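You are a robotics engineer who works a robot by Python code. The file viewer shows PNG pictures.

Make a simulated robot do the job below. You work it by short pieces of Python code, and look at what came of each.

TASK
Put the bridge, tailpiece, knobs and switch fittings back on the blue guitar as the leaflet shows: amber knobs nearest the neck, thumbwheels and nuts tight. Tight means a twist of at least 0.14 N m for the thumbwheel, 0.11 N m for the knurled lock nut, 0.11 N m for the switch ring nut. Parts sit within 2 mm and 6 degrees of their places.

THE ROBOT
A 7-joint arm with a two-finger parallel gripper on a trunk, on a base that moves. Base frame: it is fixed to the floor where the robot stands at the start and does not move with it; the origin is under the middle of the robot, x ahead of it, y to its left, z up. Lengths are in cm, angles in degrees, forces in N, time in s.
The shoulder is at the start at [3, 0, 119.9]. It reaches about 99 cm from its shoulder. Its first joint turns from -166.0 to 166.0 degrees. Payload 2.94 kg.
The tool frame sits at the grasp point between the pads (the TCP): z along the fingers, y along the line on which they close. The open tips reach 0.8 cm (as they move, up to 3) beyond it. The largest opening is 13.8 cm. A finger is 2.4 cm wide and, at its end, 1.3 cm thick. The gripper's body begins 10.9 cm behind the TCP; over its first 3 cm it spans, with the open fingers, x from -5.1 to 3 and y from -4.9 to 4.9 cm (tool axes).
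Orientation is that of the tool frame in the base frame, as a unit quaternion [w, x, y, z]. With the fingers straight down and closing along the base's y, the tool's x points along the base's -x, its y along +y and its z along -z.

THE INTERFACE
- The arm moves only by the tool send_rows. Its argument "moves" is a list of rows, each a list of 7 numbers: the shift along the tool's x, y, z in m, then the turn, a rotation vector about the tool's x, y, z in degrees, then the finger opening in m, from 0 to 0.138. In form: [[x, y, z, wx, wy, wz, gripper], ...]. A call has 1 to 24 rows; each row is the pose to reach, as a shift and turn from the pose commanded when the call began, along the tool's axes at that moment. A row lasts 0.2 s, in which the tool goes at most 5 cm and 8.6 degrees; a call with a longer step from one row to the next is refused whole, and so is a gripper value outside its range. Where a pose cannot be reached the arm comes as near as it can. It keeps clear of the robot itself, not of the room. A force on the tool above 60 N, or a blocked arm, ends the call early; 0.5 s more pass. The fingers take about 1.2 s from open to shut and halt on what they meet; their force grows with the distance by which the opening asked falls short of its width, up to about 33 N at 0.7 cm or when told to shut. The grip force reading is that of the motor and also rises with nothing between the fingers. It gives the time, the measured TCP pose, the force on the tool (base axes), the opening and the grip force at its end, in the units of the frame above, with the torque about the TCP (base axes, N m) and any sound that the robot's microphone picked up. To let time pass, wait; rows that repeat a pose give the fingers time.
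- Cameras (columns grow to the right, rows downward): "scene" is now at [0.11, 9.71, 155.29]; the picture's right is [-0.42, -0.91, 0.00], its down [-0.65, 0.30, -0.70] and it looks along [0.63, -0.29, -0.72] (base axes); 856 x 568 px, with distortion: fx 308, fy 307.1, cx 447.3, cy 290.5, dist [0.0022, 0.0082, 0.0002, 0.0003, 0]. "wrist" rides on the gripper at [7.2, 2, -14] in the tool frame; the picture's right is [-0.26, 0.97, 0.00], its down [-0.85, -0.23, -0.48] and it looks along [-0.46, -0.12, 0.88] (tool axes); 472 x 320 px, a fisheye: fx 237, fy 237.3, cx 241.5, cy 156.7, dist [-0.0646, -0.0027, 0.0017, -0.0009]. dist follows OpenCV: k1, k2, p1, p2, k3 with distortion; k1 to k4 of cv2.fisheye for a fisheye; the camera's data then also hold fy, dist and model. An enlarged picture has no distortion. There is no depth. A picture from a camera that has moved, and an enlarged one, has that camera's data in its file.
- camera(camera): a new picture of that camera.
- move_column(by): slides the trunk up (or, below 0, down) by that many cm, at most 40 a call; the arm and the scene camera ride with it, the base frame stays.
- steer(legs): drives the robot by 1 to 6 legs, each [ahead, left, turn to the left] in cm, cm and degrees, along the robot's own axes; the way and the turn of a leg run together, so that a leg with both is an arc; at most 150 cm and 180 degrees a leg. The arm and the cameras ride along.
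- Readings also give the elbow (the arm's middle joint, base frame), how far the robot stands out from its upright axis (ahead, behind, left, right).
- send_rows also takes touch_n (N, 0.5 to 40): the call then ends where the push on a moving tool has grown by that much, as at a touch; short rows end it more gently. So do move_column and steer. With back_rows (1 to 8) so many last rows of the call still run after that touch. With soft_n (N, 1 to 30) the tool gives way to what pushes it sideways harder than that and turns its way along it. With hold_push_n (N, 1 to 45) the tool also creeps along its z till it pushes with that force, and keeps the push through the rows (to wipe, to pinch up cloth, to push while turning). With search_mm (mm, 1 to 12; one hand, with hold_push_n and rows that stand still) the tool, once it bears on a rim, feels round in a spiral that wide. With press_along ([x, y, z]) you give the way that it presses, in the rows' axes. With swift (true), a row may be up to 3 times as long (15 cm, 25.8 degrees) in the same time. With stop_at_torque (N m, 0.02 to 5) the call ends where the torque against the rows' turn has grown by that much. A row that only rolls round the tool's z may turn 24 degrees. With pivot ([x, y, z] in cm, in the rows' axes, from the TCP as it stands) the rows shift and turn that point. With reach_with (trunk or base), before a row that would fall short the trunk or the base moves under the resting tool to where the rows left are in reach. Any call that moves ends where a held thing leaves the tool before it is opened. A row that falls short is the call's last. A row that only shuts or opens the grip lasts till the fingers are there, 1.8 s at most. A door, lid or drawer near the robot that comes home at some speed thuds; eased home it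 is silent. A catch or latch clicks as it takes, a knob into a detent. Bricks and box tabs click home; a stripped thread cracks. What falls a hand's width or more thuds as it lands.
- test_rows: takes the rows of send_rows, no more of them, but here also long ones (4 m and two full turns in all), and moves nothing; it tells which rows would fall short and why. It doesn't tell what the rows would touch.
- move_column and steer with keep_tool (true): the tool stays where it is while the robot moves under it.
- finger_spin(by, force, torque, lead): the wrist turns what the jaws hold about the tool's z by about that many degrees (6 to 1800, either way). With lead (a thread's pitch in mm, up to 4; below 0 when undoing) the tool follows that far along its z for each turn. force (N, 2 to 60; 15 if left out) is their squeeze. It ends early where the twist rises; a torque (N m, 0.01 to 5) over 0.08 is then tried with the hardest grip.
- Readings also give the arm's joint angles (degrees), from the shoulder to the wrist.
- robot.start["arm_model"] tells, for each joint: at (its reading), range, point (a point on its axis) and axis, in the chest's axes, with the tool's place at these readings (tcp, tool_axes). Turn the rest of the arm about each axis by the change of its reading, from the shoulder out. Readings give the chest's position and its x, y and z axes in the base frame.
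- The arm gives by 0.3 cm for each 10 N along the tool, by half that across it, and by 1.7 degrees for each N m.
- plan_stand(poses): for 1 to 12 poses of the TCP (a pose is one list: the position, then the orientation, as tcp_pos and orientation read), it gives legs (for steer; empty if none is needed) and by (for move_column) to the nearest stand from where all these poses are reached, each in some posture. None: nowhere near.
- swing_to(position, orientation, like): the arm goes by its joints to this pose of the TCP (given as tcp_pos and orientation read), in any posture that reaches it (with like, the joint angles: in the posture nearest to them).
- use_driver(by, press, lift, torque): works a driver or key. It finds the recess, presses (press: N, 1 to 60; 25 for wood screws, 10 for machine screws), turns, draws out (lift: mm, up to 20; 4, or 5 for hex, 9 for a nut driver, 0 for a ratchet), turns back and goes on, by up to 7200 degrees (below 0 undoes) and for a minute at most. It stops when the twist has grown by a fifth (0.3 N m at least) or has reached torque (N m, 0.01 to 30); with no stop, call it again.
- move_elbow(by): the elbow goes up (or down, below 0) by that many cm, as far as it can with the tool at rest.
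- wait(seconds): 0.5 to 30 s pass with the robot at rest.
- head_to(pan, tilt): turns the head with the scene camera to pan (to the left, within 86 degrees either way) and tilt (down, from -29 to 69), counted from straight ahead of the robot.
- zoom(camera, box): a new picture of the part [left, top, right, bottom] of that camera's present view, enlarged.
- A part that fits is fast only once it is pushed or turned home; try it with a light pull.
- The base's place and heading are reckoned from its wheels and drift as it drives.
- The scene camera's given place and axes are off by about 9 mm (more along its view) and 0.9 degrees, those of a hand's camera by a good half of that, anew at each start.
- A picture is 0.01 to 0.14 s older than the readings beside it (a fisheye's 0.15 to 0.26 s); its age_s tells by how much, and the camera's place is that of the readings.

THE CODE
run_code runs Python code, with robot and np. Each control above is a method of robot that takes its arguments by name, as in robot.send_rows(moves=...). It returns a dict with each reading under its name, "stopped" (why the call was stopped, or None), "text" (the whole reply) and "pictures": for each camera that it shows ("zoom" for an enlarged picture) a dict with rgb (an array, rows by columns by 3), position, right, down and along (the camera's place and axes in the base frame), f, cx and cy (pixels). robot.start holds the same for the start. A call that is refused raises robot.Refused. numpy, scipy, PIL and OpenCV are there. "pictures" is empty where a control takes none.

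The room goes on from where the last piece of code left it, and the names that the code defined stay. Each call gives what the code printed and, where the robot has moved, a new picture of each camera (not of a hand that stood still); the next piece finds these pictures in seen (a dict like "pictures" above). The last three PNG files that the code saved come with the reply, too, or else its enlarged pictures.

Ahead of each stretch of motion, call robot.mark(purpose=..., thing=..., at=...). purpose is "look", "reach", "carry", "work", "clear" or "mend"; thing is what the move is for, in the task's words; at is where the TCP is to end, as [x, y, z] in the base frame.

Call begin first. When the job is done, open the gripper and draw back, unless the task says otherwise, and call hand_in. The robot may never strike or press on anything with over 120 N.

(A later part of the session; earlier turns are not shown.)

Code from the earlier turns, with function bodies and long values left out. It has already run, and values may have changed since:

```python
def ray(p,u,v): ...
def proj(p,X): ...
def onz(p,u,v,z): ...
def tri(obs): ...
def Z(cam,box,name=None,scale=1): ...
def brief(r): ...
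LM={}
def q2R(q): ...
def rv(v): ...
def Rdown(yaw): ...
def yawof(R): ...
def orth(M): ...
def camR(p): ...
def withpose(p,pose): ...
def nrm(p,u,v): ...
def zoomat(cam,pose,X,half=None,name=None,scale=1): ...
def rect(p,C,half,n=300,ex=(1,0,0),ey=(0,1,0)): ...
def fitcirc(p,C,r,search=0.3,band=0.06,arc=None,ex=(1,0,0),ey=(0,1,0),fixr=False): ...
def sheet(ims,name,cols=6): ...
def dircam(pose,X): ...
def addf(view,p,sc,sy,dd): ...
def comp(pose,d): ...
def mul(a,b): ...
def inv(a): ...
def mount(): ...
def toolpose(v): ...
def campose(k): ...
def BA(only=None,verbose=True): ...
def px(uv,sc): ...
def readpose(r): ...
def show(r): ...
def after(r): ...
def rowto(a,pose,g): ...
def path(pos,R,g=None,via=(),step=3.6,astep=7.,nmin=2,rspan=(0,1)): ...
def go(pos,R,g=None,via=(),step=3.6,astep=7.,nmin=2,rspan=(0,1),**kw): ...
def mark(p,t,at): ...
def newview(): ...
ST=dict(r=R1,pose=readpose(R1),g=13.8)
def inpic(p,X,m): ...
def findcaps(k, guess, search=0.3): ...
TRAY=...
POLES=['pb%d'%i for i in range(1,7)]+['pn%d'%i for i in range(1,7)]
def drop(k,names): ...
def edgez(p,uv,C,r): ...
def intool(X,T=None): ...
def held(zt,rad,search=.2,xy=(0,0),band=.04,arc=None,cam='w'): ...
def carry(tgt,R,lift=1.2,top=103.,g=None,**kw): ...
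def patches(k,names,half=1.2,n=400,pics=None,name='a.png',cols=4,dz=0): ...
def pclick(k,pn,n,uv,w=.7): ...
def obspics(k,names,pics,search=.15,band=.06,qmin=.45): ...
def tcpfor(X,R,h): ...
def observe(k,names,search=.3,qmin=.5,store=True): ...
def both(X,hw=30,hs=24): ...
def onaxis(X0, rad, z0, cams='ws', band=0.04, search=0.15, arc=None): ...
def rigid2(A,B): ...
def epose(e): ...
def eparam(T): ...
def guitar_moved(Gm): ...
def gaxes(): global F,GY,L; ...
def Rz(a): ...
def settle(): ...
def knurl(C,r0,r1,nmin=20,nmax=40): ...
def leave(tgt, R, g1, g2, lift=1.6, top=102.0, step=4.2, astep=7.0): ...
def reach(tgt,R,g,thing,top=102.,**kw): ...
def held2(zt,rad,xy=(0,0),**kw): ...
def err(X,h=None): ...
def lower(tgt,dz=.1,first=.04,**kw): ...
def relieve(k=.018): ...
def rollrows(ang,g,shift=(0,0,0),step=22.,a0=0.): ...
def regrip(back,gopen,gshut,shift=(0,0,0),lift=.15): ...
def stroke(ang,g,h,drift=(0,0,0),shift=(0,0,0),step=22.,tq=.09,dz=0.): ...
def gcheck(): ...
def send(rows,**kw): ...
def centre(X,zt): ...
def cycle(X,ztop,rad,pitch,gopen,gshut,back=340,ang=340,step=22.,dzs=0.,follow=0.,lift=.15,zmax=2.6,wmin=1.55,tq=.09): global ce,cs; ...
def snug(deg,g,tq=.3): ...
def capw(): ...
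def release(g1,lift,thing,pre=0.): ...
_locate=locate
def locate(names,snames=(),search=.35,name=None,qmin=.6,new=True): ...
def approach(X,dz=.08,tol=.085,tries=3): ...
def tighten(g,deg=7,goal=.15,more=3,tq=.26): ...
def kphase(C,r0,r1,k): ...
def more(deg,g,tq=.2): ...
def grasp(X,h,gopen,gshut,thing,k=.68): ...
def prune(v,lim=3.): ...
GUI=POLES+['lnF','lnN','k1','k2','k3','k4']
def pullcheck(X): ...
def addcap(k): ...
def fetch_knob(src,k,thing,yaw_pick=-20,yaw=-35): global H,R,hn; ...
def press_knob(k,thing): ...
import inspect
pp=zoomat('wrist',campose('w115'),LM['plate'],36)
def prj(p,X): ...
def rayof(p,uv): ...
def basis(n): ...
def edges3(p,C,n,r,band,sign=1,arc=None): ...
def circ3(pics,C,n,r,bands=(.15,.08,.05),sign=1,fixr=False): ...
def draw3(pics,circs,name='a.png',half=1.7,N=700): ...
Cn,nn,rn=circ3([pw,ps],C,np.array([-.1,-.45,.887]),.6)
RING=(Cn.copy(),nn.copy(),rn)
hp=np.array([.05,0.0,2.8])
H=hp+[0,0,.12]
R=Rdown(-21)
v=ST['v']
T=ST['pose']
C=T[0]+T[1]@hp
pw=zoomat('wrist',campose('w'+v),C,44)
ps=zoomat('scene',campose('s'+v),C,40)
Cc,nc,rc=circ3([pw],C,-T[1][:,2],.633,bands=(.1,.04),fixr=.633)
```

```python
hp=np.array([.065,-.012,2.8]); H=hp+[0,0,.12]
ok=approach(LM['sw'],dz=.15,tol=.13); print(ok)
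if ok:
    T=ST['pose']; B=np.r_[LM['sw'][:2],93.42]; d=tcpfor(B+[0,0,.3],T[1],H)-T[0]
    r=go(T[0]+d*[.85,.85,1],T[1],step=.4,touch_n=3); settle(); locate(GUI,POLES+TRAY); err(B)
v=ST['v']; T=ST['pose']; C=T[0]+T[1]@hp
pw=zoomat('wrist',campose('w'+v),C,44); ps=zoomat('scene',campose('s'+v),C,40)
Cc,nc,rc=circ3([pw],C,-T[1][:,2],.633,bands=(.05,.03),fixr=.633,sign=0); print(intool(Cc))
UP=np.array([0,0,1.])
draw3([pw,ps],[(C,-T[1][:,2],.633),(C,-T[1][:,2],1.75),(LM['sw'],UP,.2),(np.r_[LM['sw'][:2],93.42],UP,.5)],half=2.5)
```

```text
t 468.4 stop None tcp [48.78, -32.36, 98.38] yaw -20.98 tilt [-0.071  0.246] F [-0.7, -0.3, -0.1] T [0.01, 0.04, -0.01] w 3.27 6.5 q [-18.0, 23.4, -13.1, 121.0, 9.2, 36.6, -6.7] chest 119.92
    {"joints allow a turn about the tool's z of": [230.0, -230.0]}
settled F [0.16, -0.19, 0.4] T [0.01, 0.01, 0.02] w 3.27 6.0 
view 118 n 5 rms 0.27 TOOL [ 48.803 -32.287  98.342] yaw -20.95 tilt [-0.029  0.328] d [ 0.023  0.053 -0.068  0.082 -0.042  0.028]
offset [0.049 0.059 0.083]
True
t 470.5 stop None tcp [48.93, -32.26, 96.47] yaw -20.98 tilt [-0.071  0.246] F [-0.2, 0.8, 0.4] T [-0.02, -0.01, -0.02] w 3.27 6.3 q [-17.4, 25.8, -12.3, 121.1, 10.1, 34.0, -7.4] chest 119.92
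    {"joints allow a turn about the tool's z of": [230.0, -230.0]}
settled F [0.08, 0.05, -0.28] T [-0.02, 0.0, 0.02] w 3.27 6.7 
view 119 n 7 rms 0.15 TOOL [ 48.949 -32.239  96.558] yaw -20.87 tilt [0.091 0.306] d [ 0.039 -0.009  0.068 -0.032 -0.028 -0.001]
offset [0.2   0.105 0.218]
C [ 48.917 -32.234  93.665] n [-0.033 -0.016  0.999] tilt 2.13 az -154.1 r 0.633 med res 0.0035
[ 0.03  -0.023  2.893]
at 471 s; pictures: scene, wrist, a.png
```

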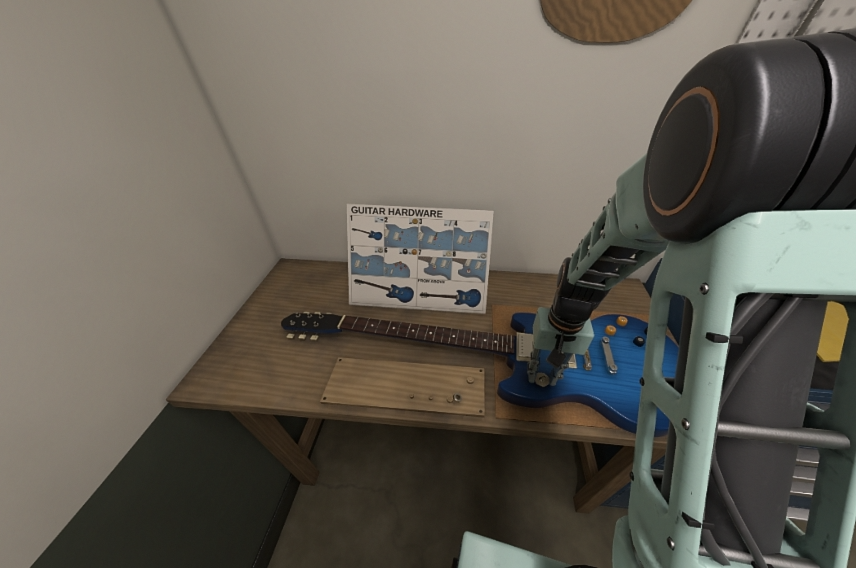

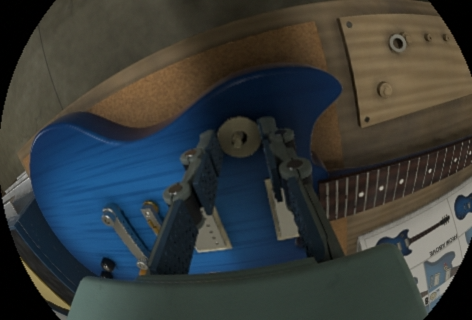

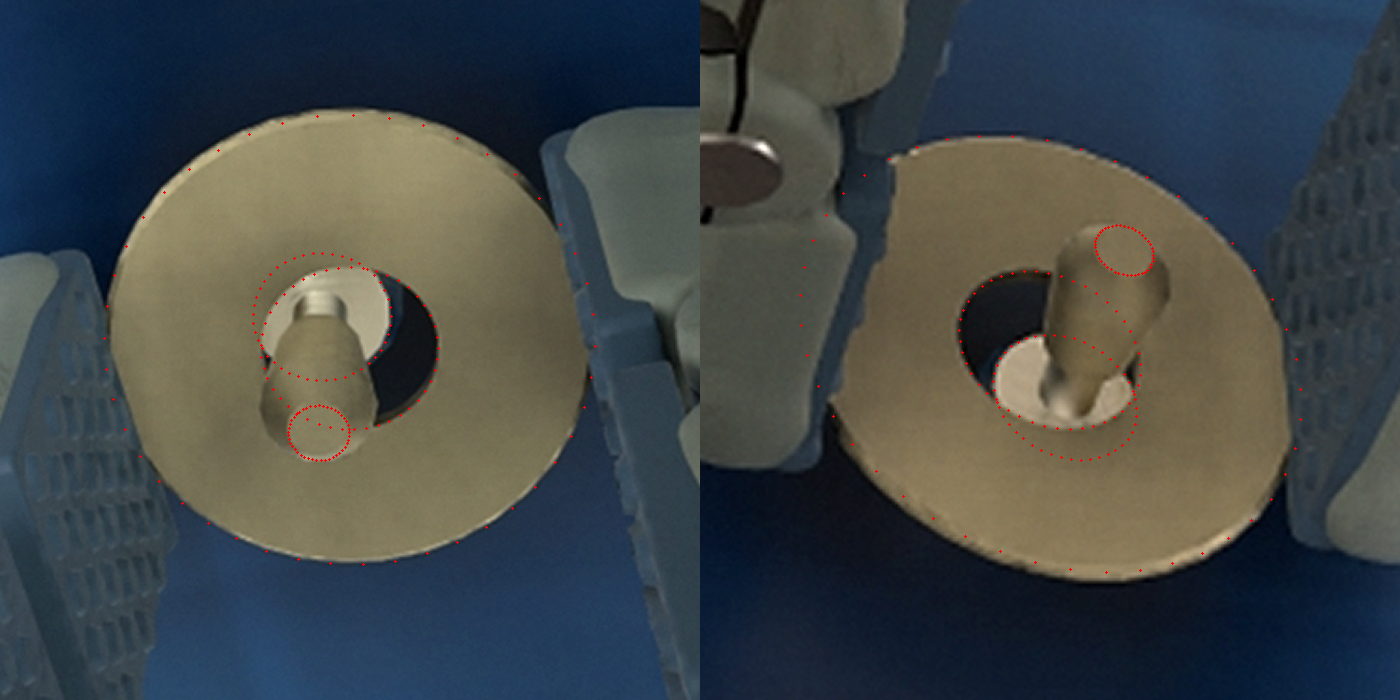

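```python
if 'sw' not in GUI: GUI.append('sw')
ok=approach(B,dz=.1,tol=.065); print(ok)
if ok:
    T=ST['pose']; d=tcpfor(np.r_[B[:2],92.92],T[1],H)-T[0]
    r=lower(T[0]+d*[.85,.85,1],dz=.1,touch_n=2.5); settle(); locate(GUI,POLES+TRAY); err(B)
else: locate(GUI,POLES+TRAY)
v=ST['v']; T=ST['pose']; C=T[0]+T[1]@hp
pw=zoomat('wrist',campose('w'+v),C,44); ps=zoomat('scene',campose('s'+v),C,40)
draw3([pw,ps],[(C,-T[1][:,2],.633),(C,-T[1][:,2],1.75),(LM['sw'],UP,.2),(np.r_[LM['sw'][:2],93.42],UP,.5)],half=2.5)
```

```text
t 471.6 stop None tcp [48.73, -32.43, 96.58] yaw -20.87 tilt [0.062 0.338] F [-0.4, 0.1, 0.6] T [-0.04, 0.01, 0.0] w 3.27 6.3 q [-17.2, 25.7, -12.3, 121.4, 10.1, 33.9, -7.7] chest 119.92
    {"joints allow a turn about the tool's z of": [230.0, -230.0]}
settled F [-0.04, 0.06, 0.25] T [0.0, -0.01, -0.02] w 3.27 6.3 
view 120 n 7 rms 0.23 TOOL [ 48.754 -32.363  96.529] yaw -20.84 tilt [0.064 0.35 ] d [ 0.024  0.077 -0.061  0.012 -0.002  0.026]
offset [ 0.004 -0.017  0.189]
True
t 474.1 stop None tcp [48.79, -32.31, 95.77] yaw -20.87 tilt [0.062 0.338] F [0.0, 0.5, -0.5] T [-0.01, 0.01, -0.02] w 3.27 7.1 q [-17.1, 26.5, -12.0, 121.6, 10.4, 32.9, -7.8] chest 119.91
    {"joints allow a turn about the tool's z of": [230.0, -230.0]}
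settled F [-0.05, 0.09, -0.32] T [-0.03, 0.0, 0.01] w 3.27 6.4 
view 121 n 8 rms 0.26 TOOL [ 48.744 -32.28   95.845] yaw -20.87 tilt [0.073 0.297] d [-0.046  0.04   0.065 -0.041 -0.011 -0.006]
offset [-0.006  0.064 -0.495]
at 475 s; pictures: scene, wrist, a.png
```

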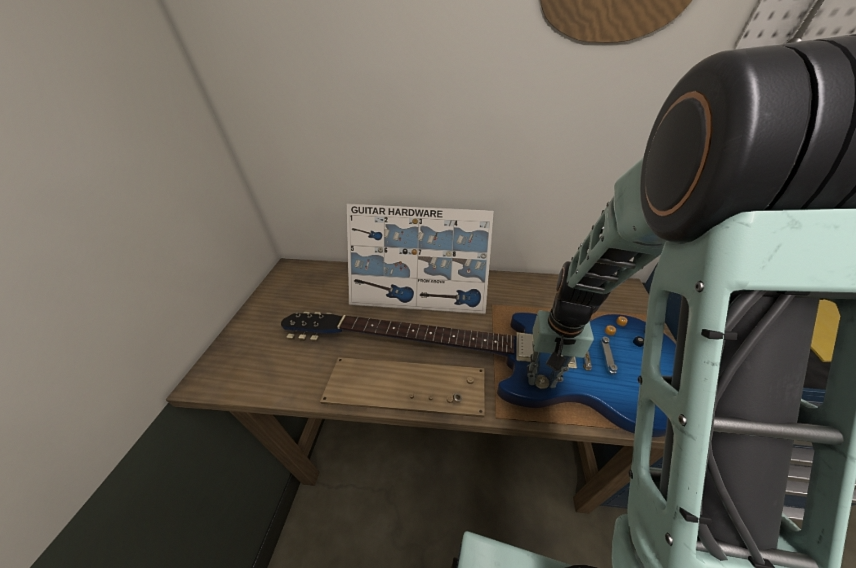

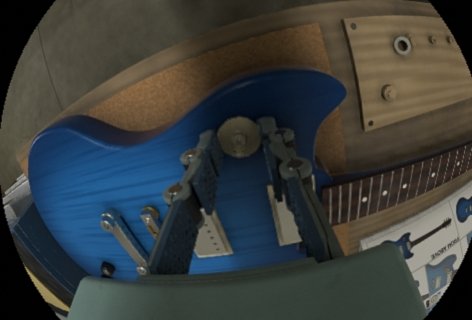

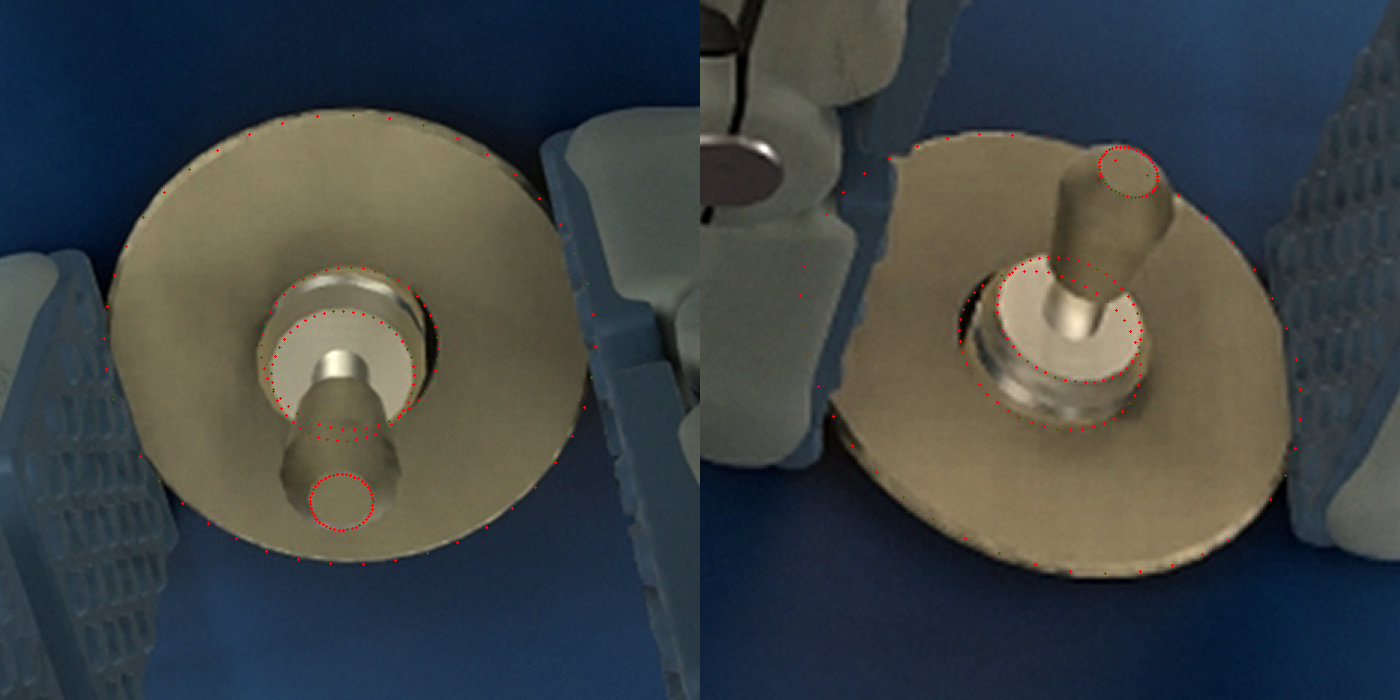

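```python
r=release(4.1,3.6,'switch plate')
settle(); locate(GUI,POLES+TRAY); gcheck()
v=ST['v']; C=np.r_[LM['sw'][:2],92.81]
pw=zoomat('wrist',campose('w'+v),C,44); ps=zoomat('scene',campose('s'+v),C,40)
for p in (pw,ps): print(fitcirc(p,C,1.745,search=.15,band=.04)[:3])
Cp,np_,rp=circ3([pw,ps],C,np.array([.01,.01,1.]),1.745,bands=(.12,.05),sign=0)
draw3([pw,ps],[(C,UP,.633),(C,UP,1.745),(LM['sw'],UP,.2),(np.r_[LM['sw'][:2],93.42],UP,.5)],half=2.5)
```

```text
t 475.9 stop None tcp [48.88, -32.3, 99.47] yaw -20.87 tilt [0.175 0.317] F [0.3, 0.3, 0.3] T [0.0, 0.0, -0.01] w 4.06 0.0 q [-18.3, 21.8, -13.2, 120.7, 8.4, 38.3, -5.9] chest 119.91
    {"joints allow a turn about the tool's z of": [230.0, -230.0]}
settled F [-0.12, 0.16, -0.03] T [0.02, 0.0, 0.0] w 4.06 0.0 
view 122 n 7 rms 0.24 TOOL [ 48.799 -32.226  99.517] yaw -20.87 tilt [0.05  0.256] d [-0.071  0.084  0.067 -0.083  0.012 -0.007]
scene res 6 [0.    0.001]; scene res 4 [ 0.001 -0.001]; [-0.002  0.001  0.005 -0.002 -0.    -0.   ]
(array([ 48.656, -32.275,  92.81 ]), np.float64(1.7529200591882705), 1.0)
(array([ 48.662, -32.245,  92.81 ]), np.float64(1.7606902486053113), 0.75)
C [ 48.686 -32.284  92.729] n [-0.013  0.018  1.   ] tilt 1.26 az 125.8 r 1.750 med res 0.0083
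at 476 s; pictures: scene, wrist, a.png
```

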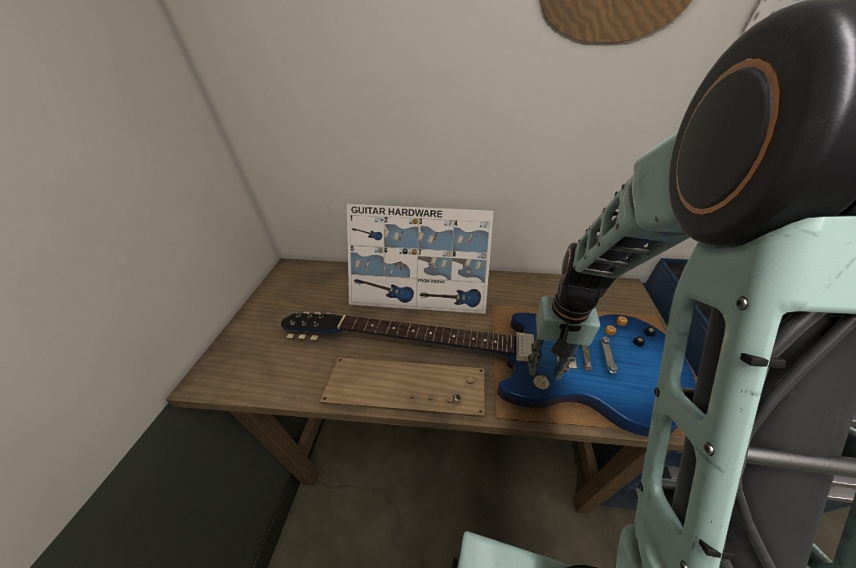

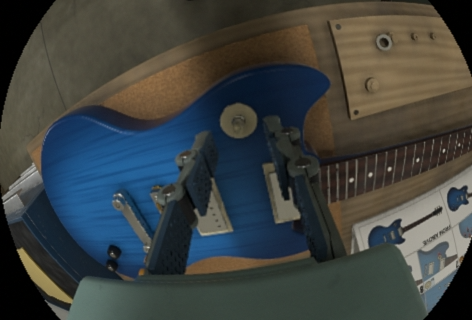

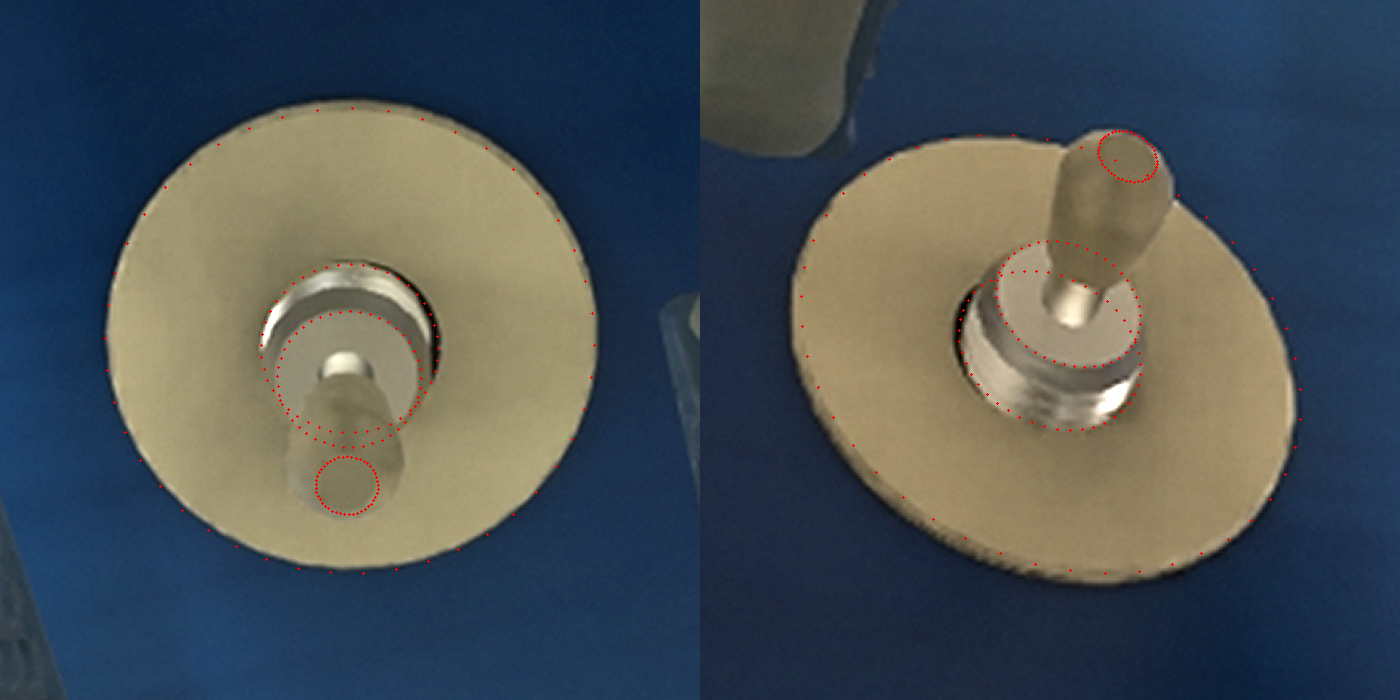

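```python
Cn,nn,rn=RING
zt=-nn; xt=UP-(UP@nn)*nn; xt/=np.linalg.norm(xt); Rn=np.c_[xt,np.cross(zt,xt),zt]; print(Rn, yawof(Rn))
hr=np.array([-.08,-.012,2.62])
tg=tcpfor(Cn,Rn,hr); print('grasp tcp',tg,'low corner',tg+Rn@[-1.2,0,3.06],'cam',tg+Rn@[7.2,2,-14],'body',tg+Rn@[-5.1,0,-10.9])
hov=tg+nn*1.5
a=ST['pose']
rows=path(hov,Rn,3.1,via=[np.r_[a[0][:2]+[.4,3.5],100.3],np.array([50.1,-19.2,99.6])],step=3.2,astep=6.5,rspan=(.03,.85))
print(len(rows)); print(robot.test_rows(moves=rows)['text'])
for x in rows:
    P=mul(a,(np.array(x[:3])*100,rv(x[3:6]))); print(P[0],P[0]+P[1]@[-1.2,0,3.06])
```

```text
[[ 0.05   0.998  0.027]
 [ 0.876 -0.057  0.479]
 [ 0.479  0.    -0.878]] -93.27954665965912
grasp tcp [ 50.463 -14.274  92.21 ] low corner [ 50.487 -13.861  88.95 ] cam [ 52.437 -14.781 107.948] body [ 49.908 -23.96   99.331]
19
every row is in reach
[ 48.882 -31.505  99.679] [ 49.993 -31.919  96.613]
[ 48.968 -30.751  99.847] [ 50.013 -31.164  96.758]
[ 49.06  -29.931 100.003] [ 50.032 -30.336  96.89 ]
[ 49.157 -29.013 100.085] [ 50.049 -29.404  96.946]
[ 49.26  -27.991 100.115] [ 50.065 -28.36   96.949]
[ 49.371 -26.865 100.103] [ 50.082 -27.202  96.911]
[ 49.489 -25.646 100.055] [ 50.101 -25.937  96.839]
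[ 49.613 -24.352  99.978] [ 50.123 -24.584  96.739]
[ 49.739 -23.013  99.85 ] [ 50.151 -23.173  96.593]
[ 49.863 -21.676  99.589] [ 50.183 -21.753  96.319]
[ 49.98  -20.398  99.169] [ 50.217 -20.383  95.891]
[ 50.083 -19.241  98.585] [ 50.25  -19.129  95.304]
[ 50.167 -18.256  97.864] [ 50.277 -18.048  94.585]
[ 50.232 -17.469  97.056] [ 50.297 -17.168  93.783]
[ 50.279 -16.863  96.227] [ 50.31  -16.475  92.963]
[ 50.319 -16.336  95.465] [ 50.343 -15.922  92.205]
[ 50.356 -15.857  94.775] [ 50.379 -15.444  91.514]
[ 50.389 -15.415  94.137] [ 50.413 -15.002  90.876]
[ 50.422 -14.992  93.527] [ 50.445 -14.579  90.266]
at 476 s; pictures: scene, wrist
```

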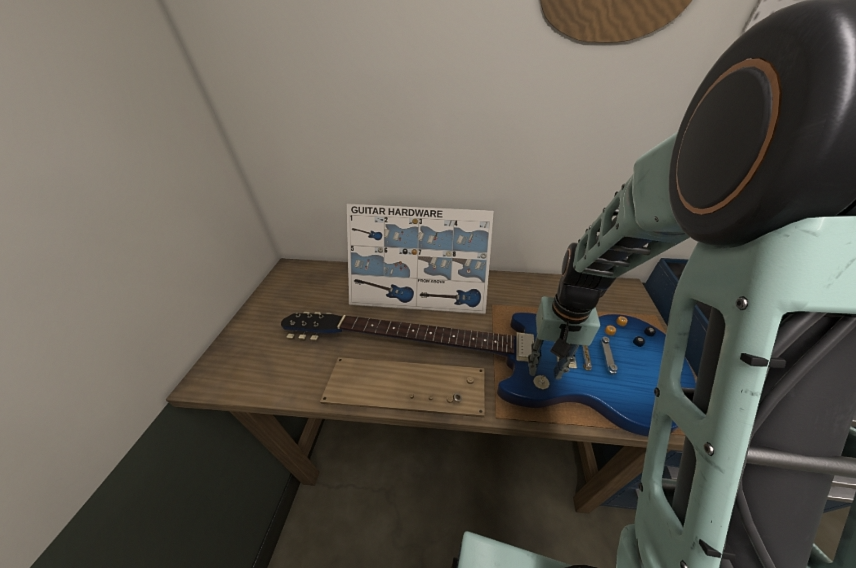

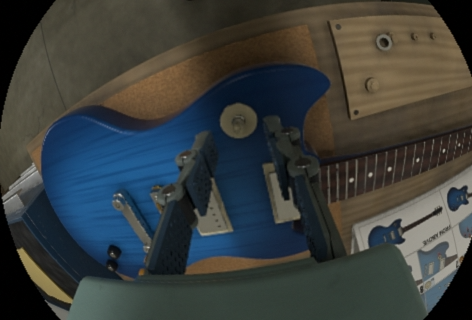

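```python
mark('reach','switch ring nut',tg)
r=send(rows); settle(); locate(TRAY,POLES+TRAY)
v=ST['v']; T=ST['pose']
pw=zoomat('wrist',campose('w'+v),Cn,36); ps=zoomat('scene',campose('s'+v),Cn,40)
Cw,nw,_=circ3([pw],Cn,nn,.634,bands=(.2,.08,.04),fixr=.634); print('wrist',intool(Cw),T[1].T@nw,'model',intool(Cn),T[1].T@nn)
draw3([pw,ps],[(Cn,nn,rn),(Cn-.06*nn,nn,1.05)],half=3)
```

```text
t 480.5 stop None tcp [50.29, -15.21, 93.46] yaw -93.26 tilt [ 1.272 27.445] F [-0.8, 0.7, -0.8] T [0.03, -0.01, 0.02] w 3.16 0.0 q [-20.8, 34.4, -8.9, 122.2, 52.9, 43.2, 34.5] chest 119.96
    {"joints allow a turn about the tool's z of": [150.0, -310.0]}
settled F [-0.08, -0.14, 0.25] T [0.0, 0.01, -0.06] w 3.16 0.0 
view 123 n 1 rms 0.15 TOOL [ 50.294 -15.142  93.469] yaw -93.24 tilt [ 1.26  27.319] d [ 0.014  0.058 -0.011  0.013  0.     0.018]
view 123 n 1 rms 0.15 TOOL [ 50.294 -15.142  93.469] yaw -93.24 tilt [ 1.26  27.319] d [ 0.014  0.058 -0.011  0.013  0.     0.018]
C [ 50.484 -13.068  90.044] n [-0.02  -0.476  0.879] tilt 28.44 az -92.4 r 0.634 med res 0.0009
wrist [0.194 0.092 4.003] [ 0.001  0.002 -1.   ] model [0.095 0.129 4.144] [-0.002 -0.005 -1.   ]
at 481 s; pictures: scene, wrist, a.png
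```

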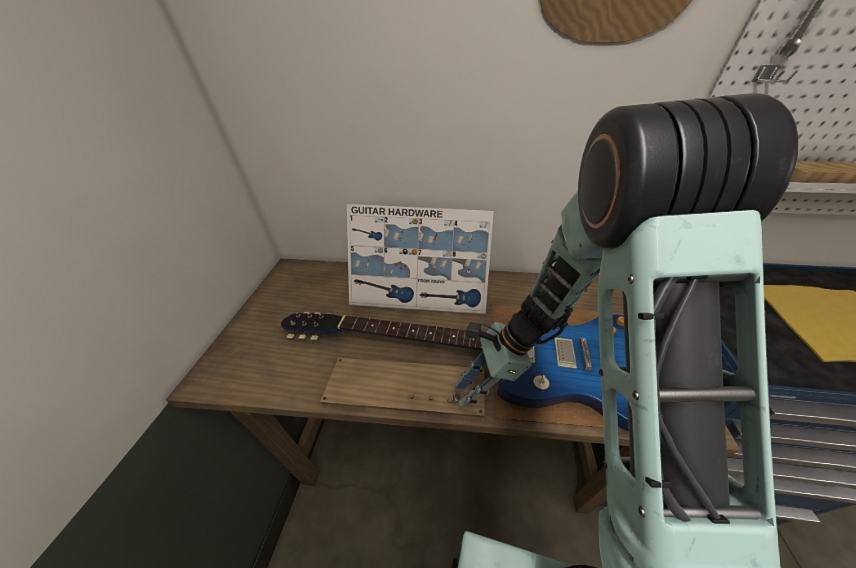

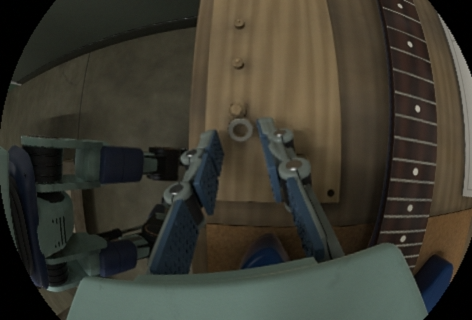

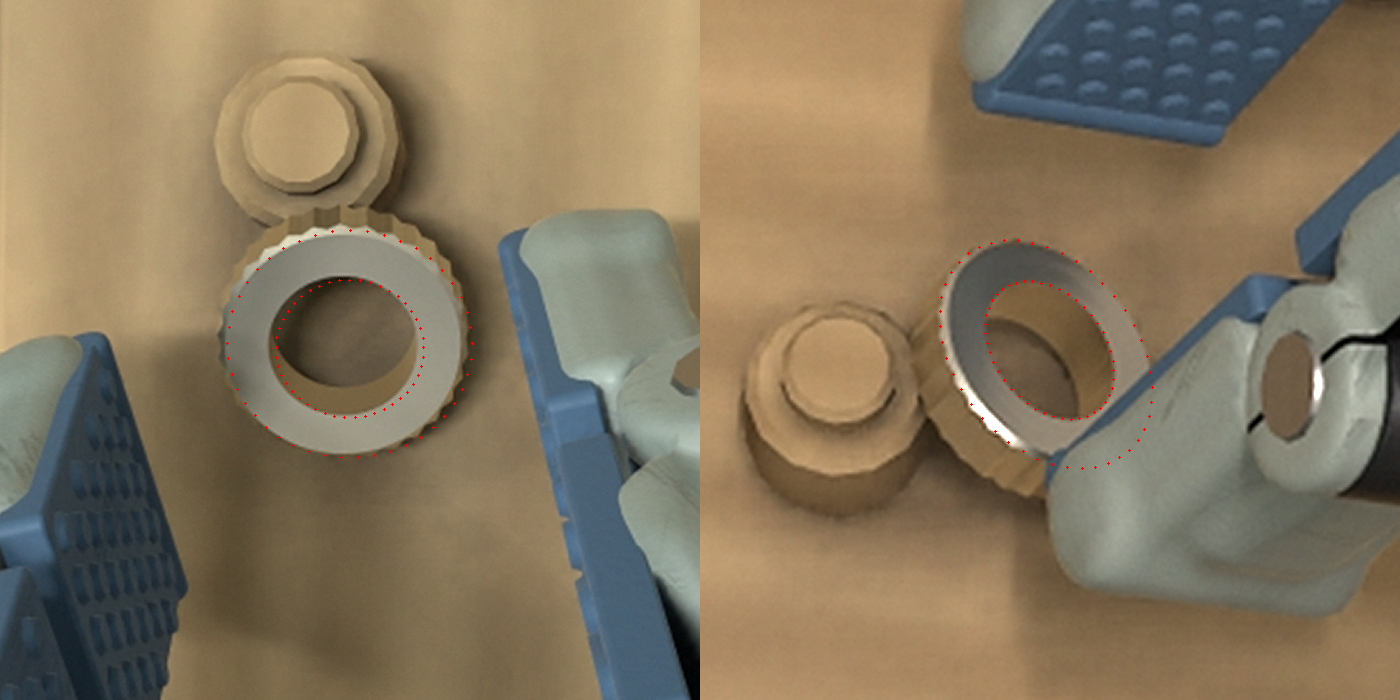

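```python
d=np.array([.24*.8,.095*.8,1.44])
rows=[[float(x) for x in d*[a,a,b]/100]+[0,0,0,.031] for a,b in ((.6,.2),(1,.5),(1,.75),(1,.92),(1,1))]
r=send(rows,touch_n=3); settle(); locate(TRAY,POLES+TRAY)
v=ST['v']; T=ST['pose']
pw=zoomat('wrist',campose('w'+v),Cn,36); ps=zoomat('scene',campose('s'+v),Cn,40)
Cw,nw,_=circ3([pw],Cn,nn,.634,bands=(.2,.08,.04),fixr=.634); print('wrist',intool(Cw),T[1].T@nw,'model',intool(Cn),T[1].T@nn)
draw3([pw,ps],[(Cn,nn,rn),(Cn-.06*nn,nn,1.05)],half=3)
```

```text
t 482.3 stop None tcp [50.43, -14.15, 92.32] yaw -93.06 tilt [ 1.076 27.453] F [-1.1, 0.3, 0.0] T [0.01, 0.03, 0.02] w 3.16 0.0 q [-21.1, 35.8, -7.7, 122.2, 54.6, 41.6, 33.8] chest 119.96
    {"joints allow a turn about the tool's z of": [150.0, -310.0]}
settled F [-0.36, 0.01, 0.33] T [-0.01, -0.04, 0.01] w 3.16 0.0 
view 124 n 1 rms 0.43 TOOL [ 50.446 -14.218  92.353] yaw -93.29 tilt [ 1.361 27.362] d [ 0.026 -0.058  0.023 -0.014 -0.009 -0.008]
view 124 n 1 rms 0.43 TOOL [ 50.446 -14.218  92.353] yaw -93.29 tilt [ 1.361 27.362] d [ 0.026 -0.058  0.023 -0.014 -0.009 -0.008]
C [ 50.496 -13.058  89.961] n [-0.024 -0.477  0.878] tilt 28.55 az -92.9 r 0.634 med res 0.0009
wrist [-0.124 -0.007  2.656] [ 0. -0. -1.] model [-0.193  0.019  2.719] [-0.001 -0.004 -1.   ]
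at 483 s; pictures: scene, wrist, a.png
```

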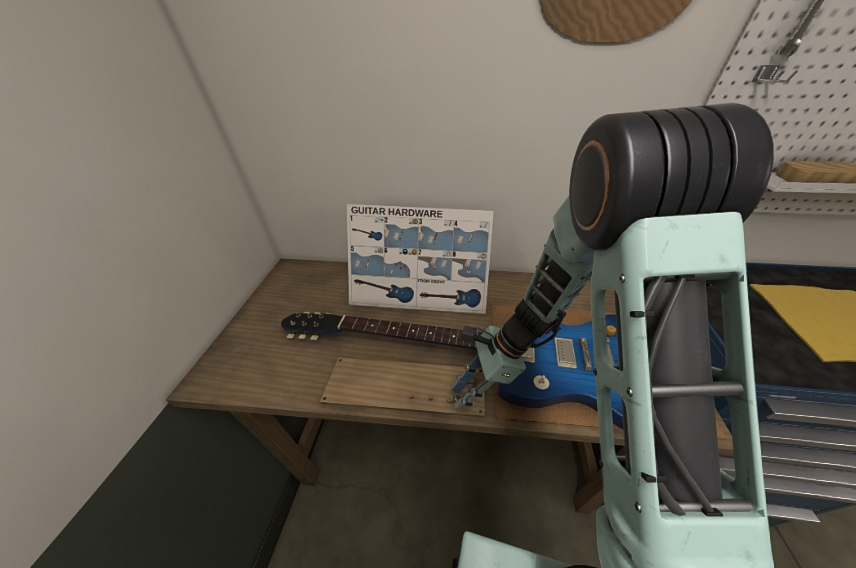

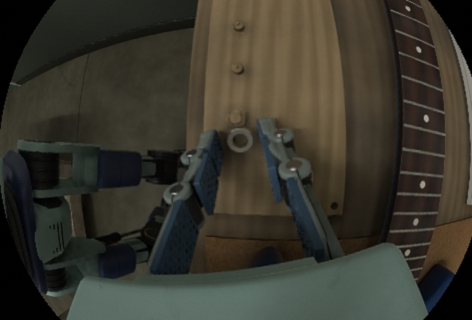

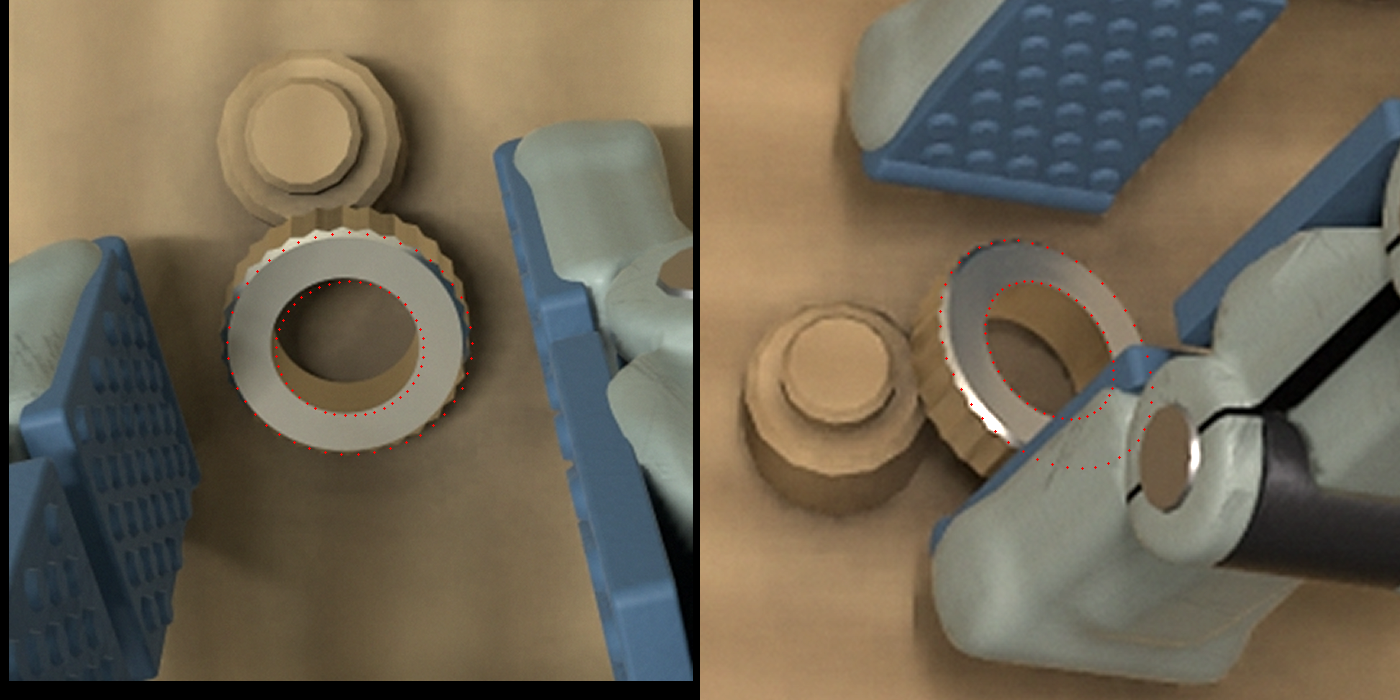

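```python
r=send([[0,0,.0013,0,0,0,.031],[0,0,.0013,0,0,0,.031],[0,0,.0013,0,0,0,.015]])
locate(TRAY,POLES+TRAY)
v=ST['v']; T=ST['pose']
pw=zoomat('wrist',campose('w'+v),Cn,36); ps=zoomat('scene',campose('s'+v),Cn,40)
Cw,nw,_=circ3([pw],Cn,nn,.634,bands=(.2,.08,.04),fixr=.634); print('wrist',intool(Cw),T[1].T@nw,'model',intool(Cn),T[1].T@nn)
draw3([pw,ps],[(Cn,nn,rn),(Cn-.06*nn,nn,1.05)],half=3)
```

```text
t 483.7 stop None tcp [50.51, -14.27, 92.24] yaw -93.28 tilt [ 1.349 27.374] F [0.2, 0.1, 0.9] T [-0.02, -0.02, -0.02] w 1.96 14.9 q [-20.9, 36.1, -7.7, 122.0, 54.7, 41.5, 33.6] chest 119.96
    {'mean force': [0.57, -0.37, 0.75], "joints allow a turn about the tool's z of": [150.0, -310.0]}
view 125 n 1 rms 0.49 TOOL [ 50.548 -14.24   92.239] yaw -93.26 tilt [ 1.345 27.378] d [ 0.038  0.03  -0.001  0.004 -0.005  0.017]
view 125 n 1 rms 0.49 TOOL [ 50.548 -14.24   92.239] yaw -93.26 tilt [ 1.345 27.378] d [ 0.038  0.03  -0.001  0.004 -0.005  0.017]
C [ 50.592 -13.077  89.927] n [-0.038 -0.457  0.889] tilt 27.28 az -94.8 r 0.634 med res 0.0017
wrist [-0.084 -0.012  2.587] [ 0.023 -0.016 -1.   ] model [-0.125 -0.084  2.627] [-0.001 -0.004 -1.   ]
at 484 s; pictures: scene, wrist, a.png
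```

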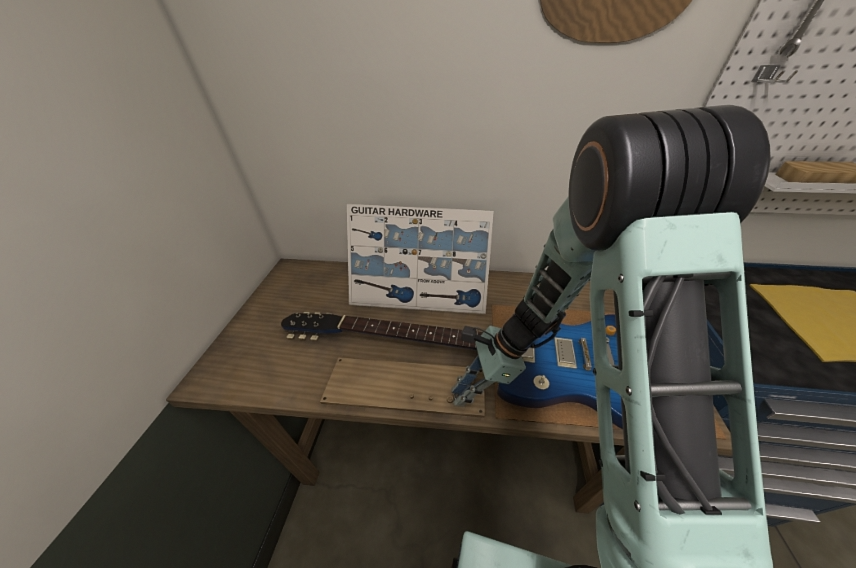

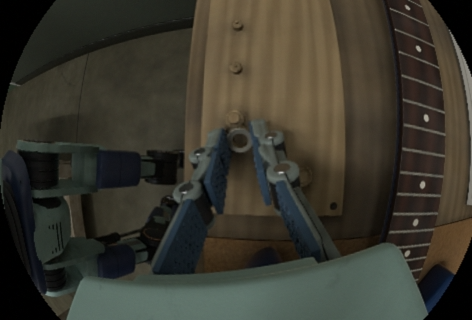

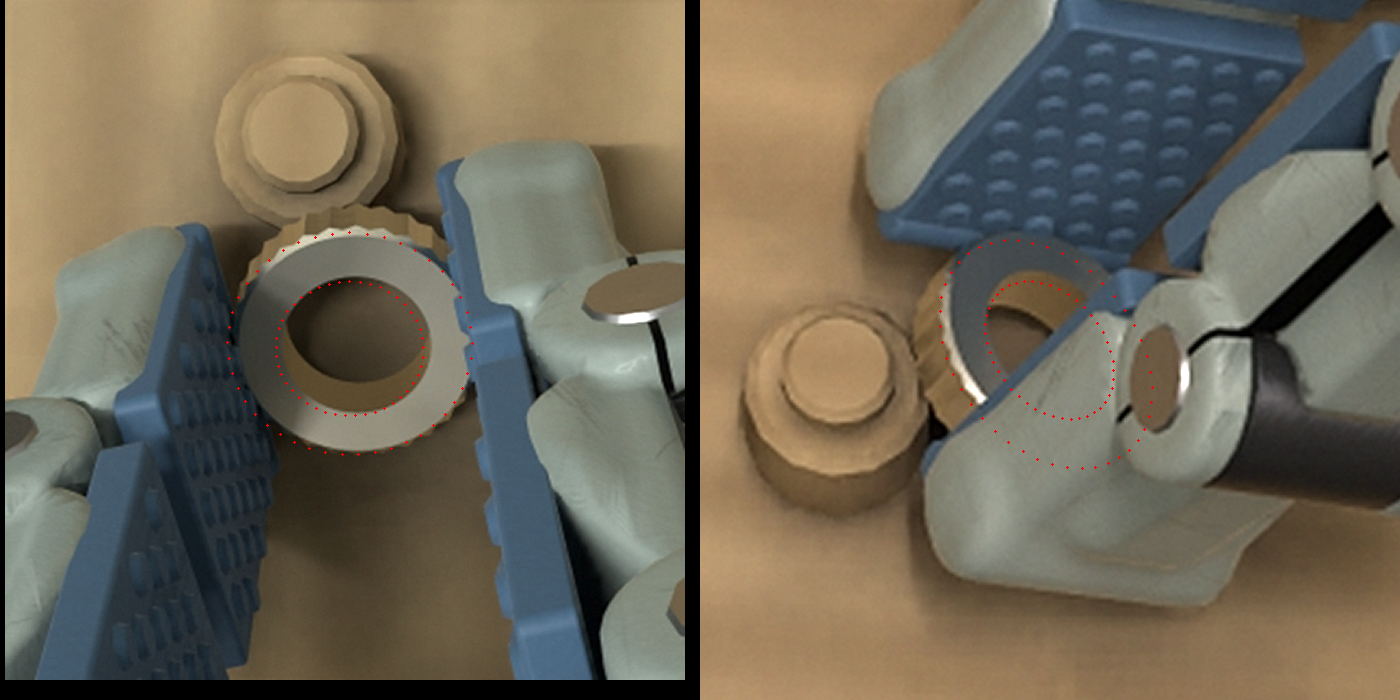

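```python
hr=np.array([-.088,-.012,2.6]); H=hr+[0,0,.6]
R=Rdown(-21); a=ST['pose']
tgt=tcpfor(LM['sw']+[0,0,.75],R,H)
mark('carry','switch ring nut',tcpfor(np.r_[LM['sw'][:2],93.15],R,H))
rows=path(tgt,R,1.5,via=[a[0]+nn*2.5,np.array([50.1,-18.5,100.0]),np.r_[tgt[:2]+[.1,1.5],101.]],step=3.2,astep=6.5,rspan=(.14,.97))
for x in rows:
    P=mul(a,(np.array(x[:3])*100,rv(x[3:6]))); print(P[0],P[0]+P[1]@H)
assert len(rows)<=24
print(robot.test_rows(moves=rows)['text'])
```

```text
[ 50.525 -14.641  92.975] [ 50.583 -13.189  90.122]
[ 50.498 -15.061  93.743] [ 50.557 -13.608  90.891]
[ 50.456 -15.516  94.573] [ 50.515 -14.063  91.721]
[ 50.402 -16.018  95.488] [ 50.434 -14.601  92.618]
[ 50.338 -16.575  96.502] [ 50.316 -15.237  93.593]
[ 50.26  -17.211  97.603] [ 50.188 -15.965  94.655]
[ 50.146 -18.17   98.583] [ 50.03  -17.031  95.594]
[ 50.    -19.423  99.327] [ 49.849 -18.402  96.297]
[ 49.837 -20.842  99.853] [ 49.662 -19.948  96.784]
[ 49.667 -22.334 100.203] [ 49.482 -21.571  97.1  ]
[ 49.496 -23.831 100.422] [ 49.316 -23.2    97.289]
[ 49.332 -25.284 100.55 ] [ 49.169 -24.779  97.393]
[ 49.178 -26.654 100.635] [ 49.043 -26.267  97.46 ]
[ 49.037 -27.92  100.68 ] [ 48.937 -27.64   97.492]
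[ 48.91  -29.072 100.676] [ 48.85  -28.885  97.481]
[ 48.798 -30.108 100.608] [ 48.781 -30.004  97.408]
[ 48.704 -31.032 100.425] [ 48.729 -30.999  97.225]
[ 48.647 -31.722  99.919] [ 48.716 -31.754  96.719]
[ 48.61  -32.274  99.29 ] [ 48.688 -32.317  96.09 ]
every row is in reach
at 484 s; pictures: scene, wrist
```

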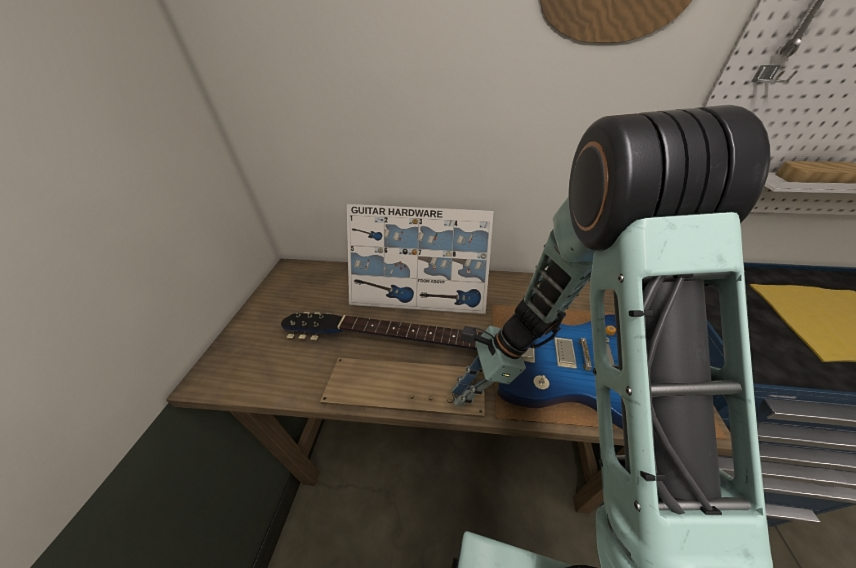

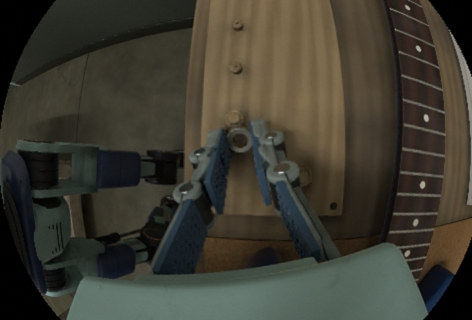

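```python
r=send(rows); settle(); locate(GUI,POLES+TRAY)
def shownut(half=2.2):
    global pw,ps
    v=ST['v']; T=ST['pose']; C=T[0]+T[1]@hr
    pw=zoomat('wrist',campose('w'+v),C,36); ps=zoomat('scene',campose('s'+v),C,40)
    draw3([pw,ps],[(C,-T[1][:,2],.634),(C+.6*T[1][:,2],-T[1][:,2],.634),(C+.06*T[1][:,2],-T[1][:,2],1.05),(LM['sw'],UP,.2),(B,UP,.5)],half=half)
    return C
C=shownut(); T=ST['pose']
Cw,nw,_=circ3([pw],C,-T[1][:,2],.634,bands=(.08,.04),fixr=.634,sign=0); print('wrist',intool(Cw),T[1].T@nw)
Cw,nw,_=circ3([pw,ps],C,-T[1][:,2],.634,bands=(.08,.04),fixr=.634,sign=0); print('both',intool(Cw),T[1].T@nw)
err(LM['sw'])
```

```text
t 487.9 stop None tcp [48.67, -32.24, 99.3] yaw -20.87 tilt [ 0.092 -0.134] F [0.7, -0.1, 0.4] T [-0.02, 0.0, -0.04] w 1.96 16.3 q [-20.1, 22.1, -15.1, 121.3, 9.2, 37.5, -6.6] chest 119.97
    {"joints allow a turn about the tool's z of": [230.0, -230.0]}
settled F [0.07, -0.02, -0.54] T [0.02, -0.01, 0.01] w 1.96 16.2 
view 126 n 5 rms 0.24 TOOL [ 48.591 -32.172  99.281] yaw -20.84 tilt [ 0.127 -0.047] d [-0.039  0.058 -0.009 -0.027 -0.015  0.03 ]
C [ 48.629 -32.194  96.813] n [-0.03 -0.01  1.  ] tilt 1.81 az -161.7 r 0.634 med res 0.0011
wrist [-0.037 -0.007  2.468] [ 0.022 -0.02  -1.   ]
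C [ 48.659 -32.21   96.74 ] n [-0.033 -0.004  0.999] tilt 1.90 az -172.2 r 0.634 med res 0.0035
both [-0.071 -0.012  2.541] [ 0.027 -0.016 -1.   ]
offset [-0.012  0.1    0.741]
at 488 s; pictures: scene, wrist, a.png
```

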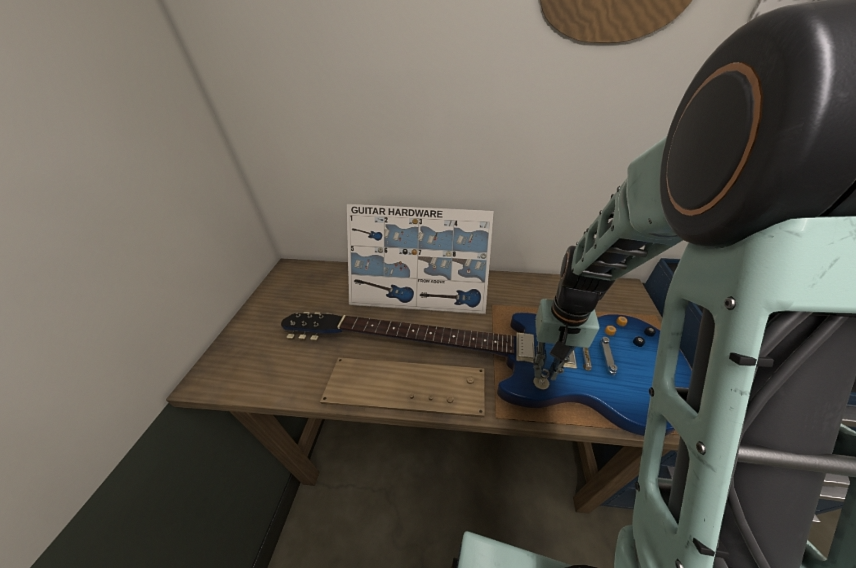

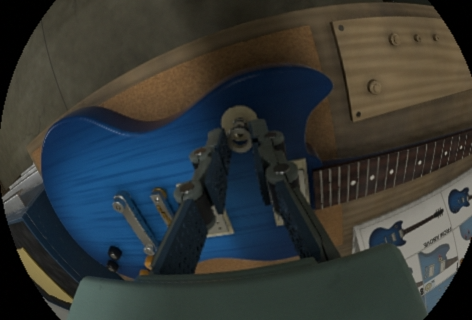

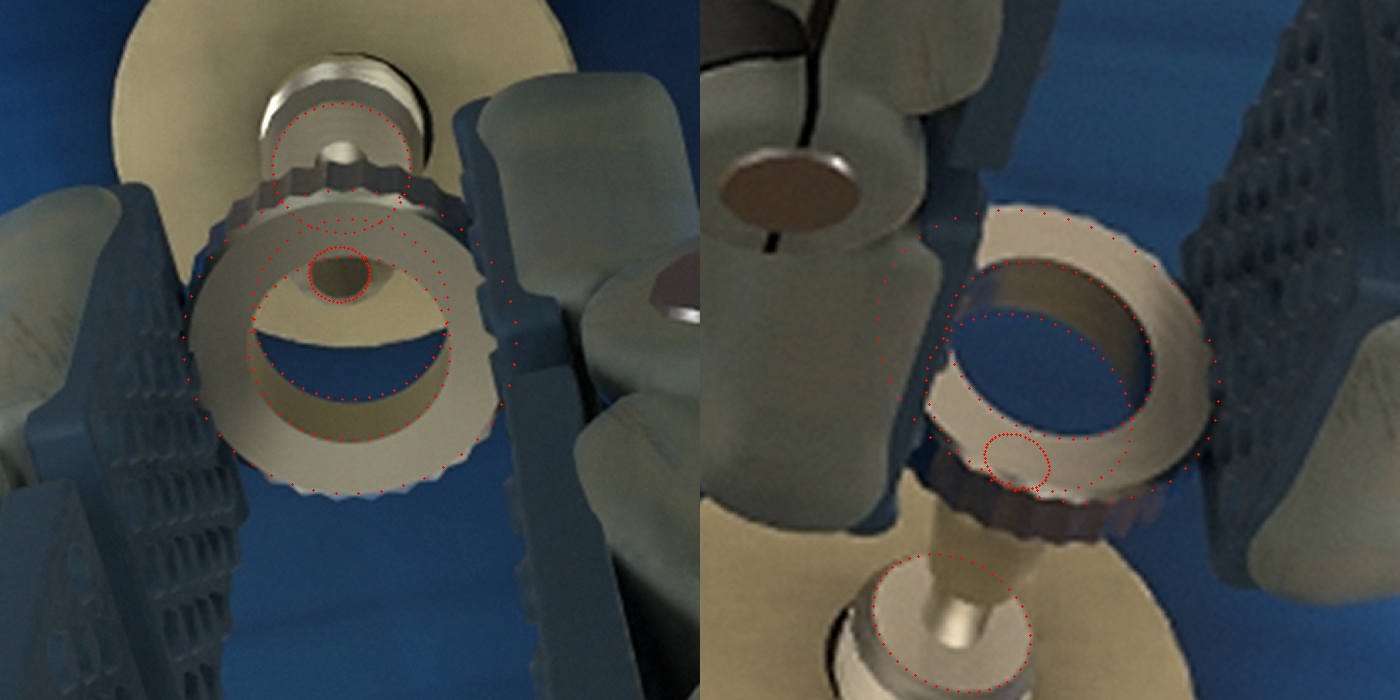

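```python
hr=np.array([-.075,-.012,2.56]); H=hr+[-.014,.01,.6]
T=ST['pose']; d=tcpfor(B+[0,0,.35],T[1],H)-T[0]; print(d)
d=d*[.85,.85,1]
rows=[rowto(T,(T[0]+d*[a,a,b]+np.array([-.06,-.03,0])*b,T[1]),1.5) for a,b in ((.6,.1),(1,.22),(1,.38),(1,.54),(1,.7),(1,.85),(1,.95),(1,1))]
r=send(rows,touch_n=3); settle(); locate(GUI,POLES+TRAY); err(B); C=shownut()
```

```text
[ 0.007 -0.109 -2.351]
t 490.5 stop None tcp [48.48, -32.26, 96.89] yaw -20.87 tilt [ 0.113 -0.021] F [-0.2, 0.6, -0.7] T [0.0, -0.03, 0.0] w 1.96 16.5 q [-19.0, 25.0, -14.0, 122.2, 10.5, 33.8, -7.8] chest 119.96
    {"joints allow a turn about the tool's z of": [230.0, -230.0]}
settled F [0.21, 0.58, -0.22] T [-0.01, 0.0, -0.02] w 1.96 15.8 
view 127 n 6 rms 0.20 TOOL [ 48.42  -32.25   96.876] yaw -20.85 tilt [ 0.104 -0.076] d [-0.06   0.    -0.004 -0.055  0.008  0.015]
offset [-0.18   0.029  0.297]
at 491 s; pictures: scene, wrist, a.png
```

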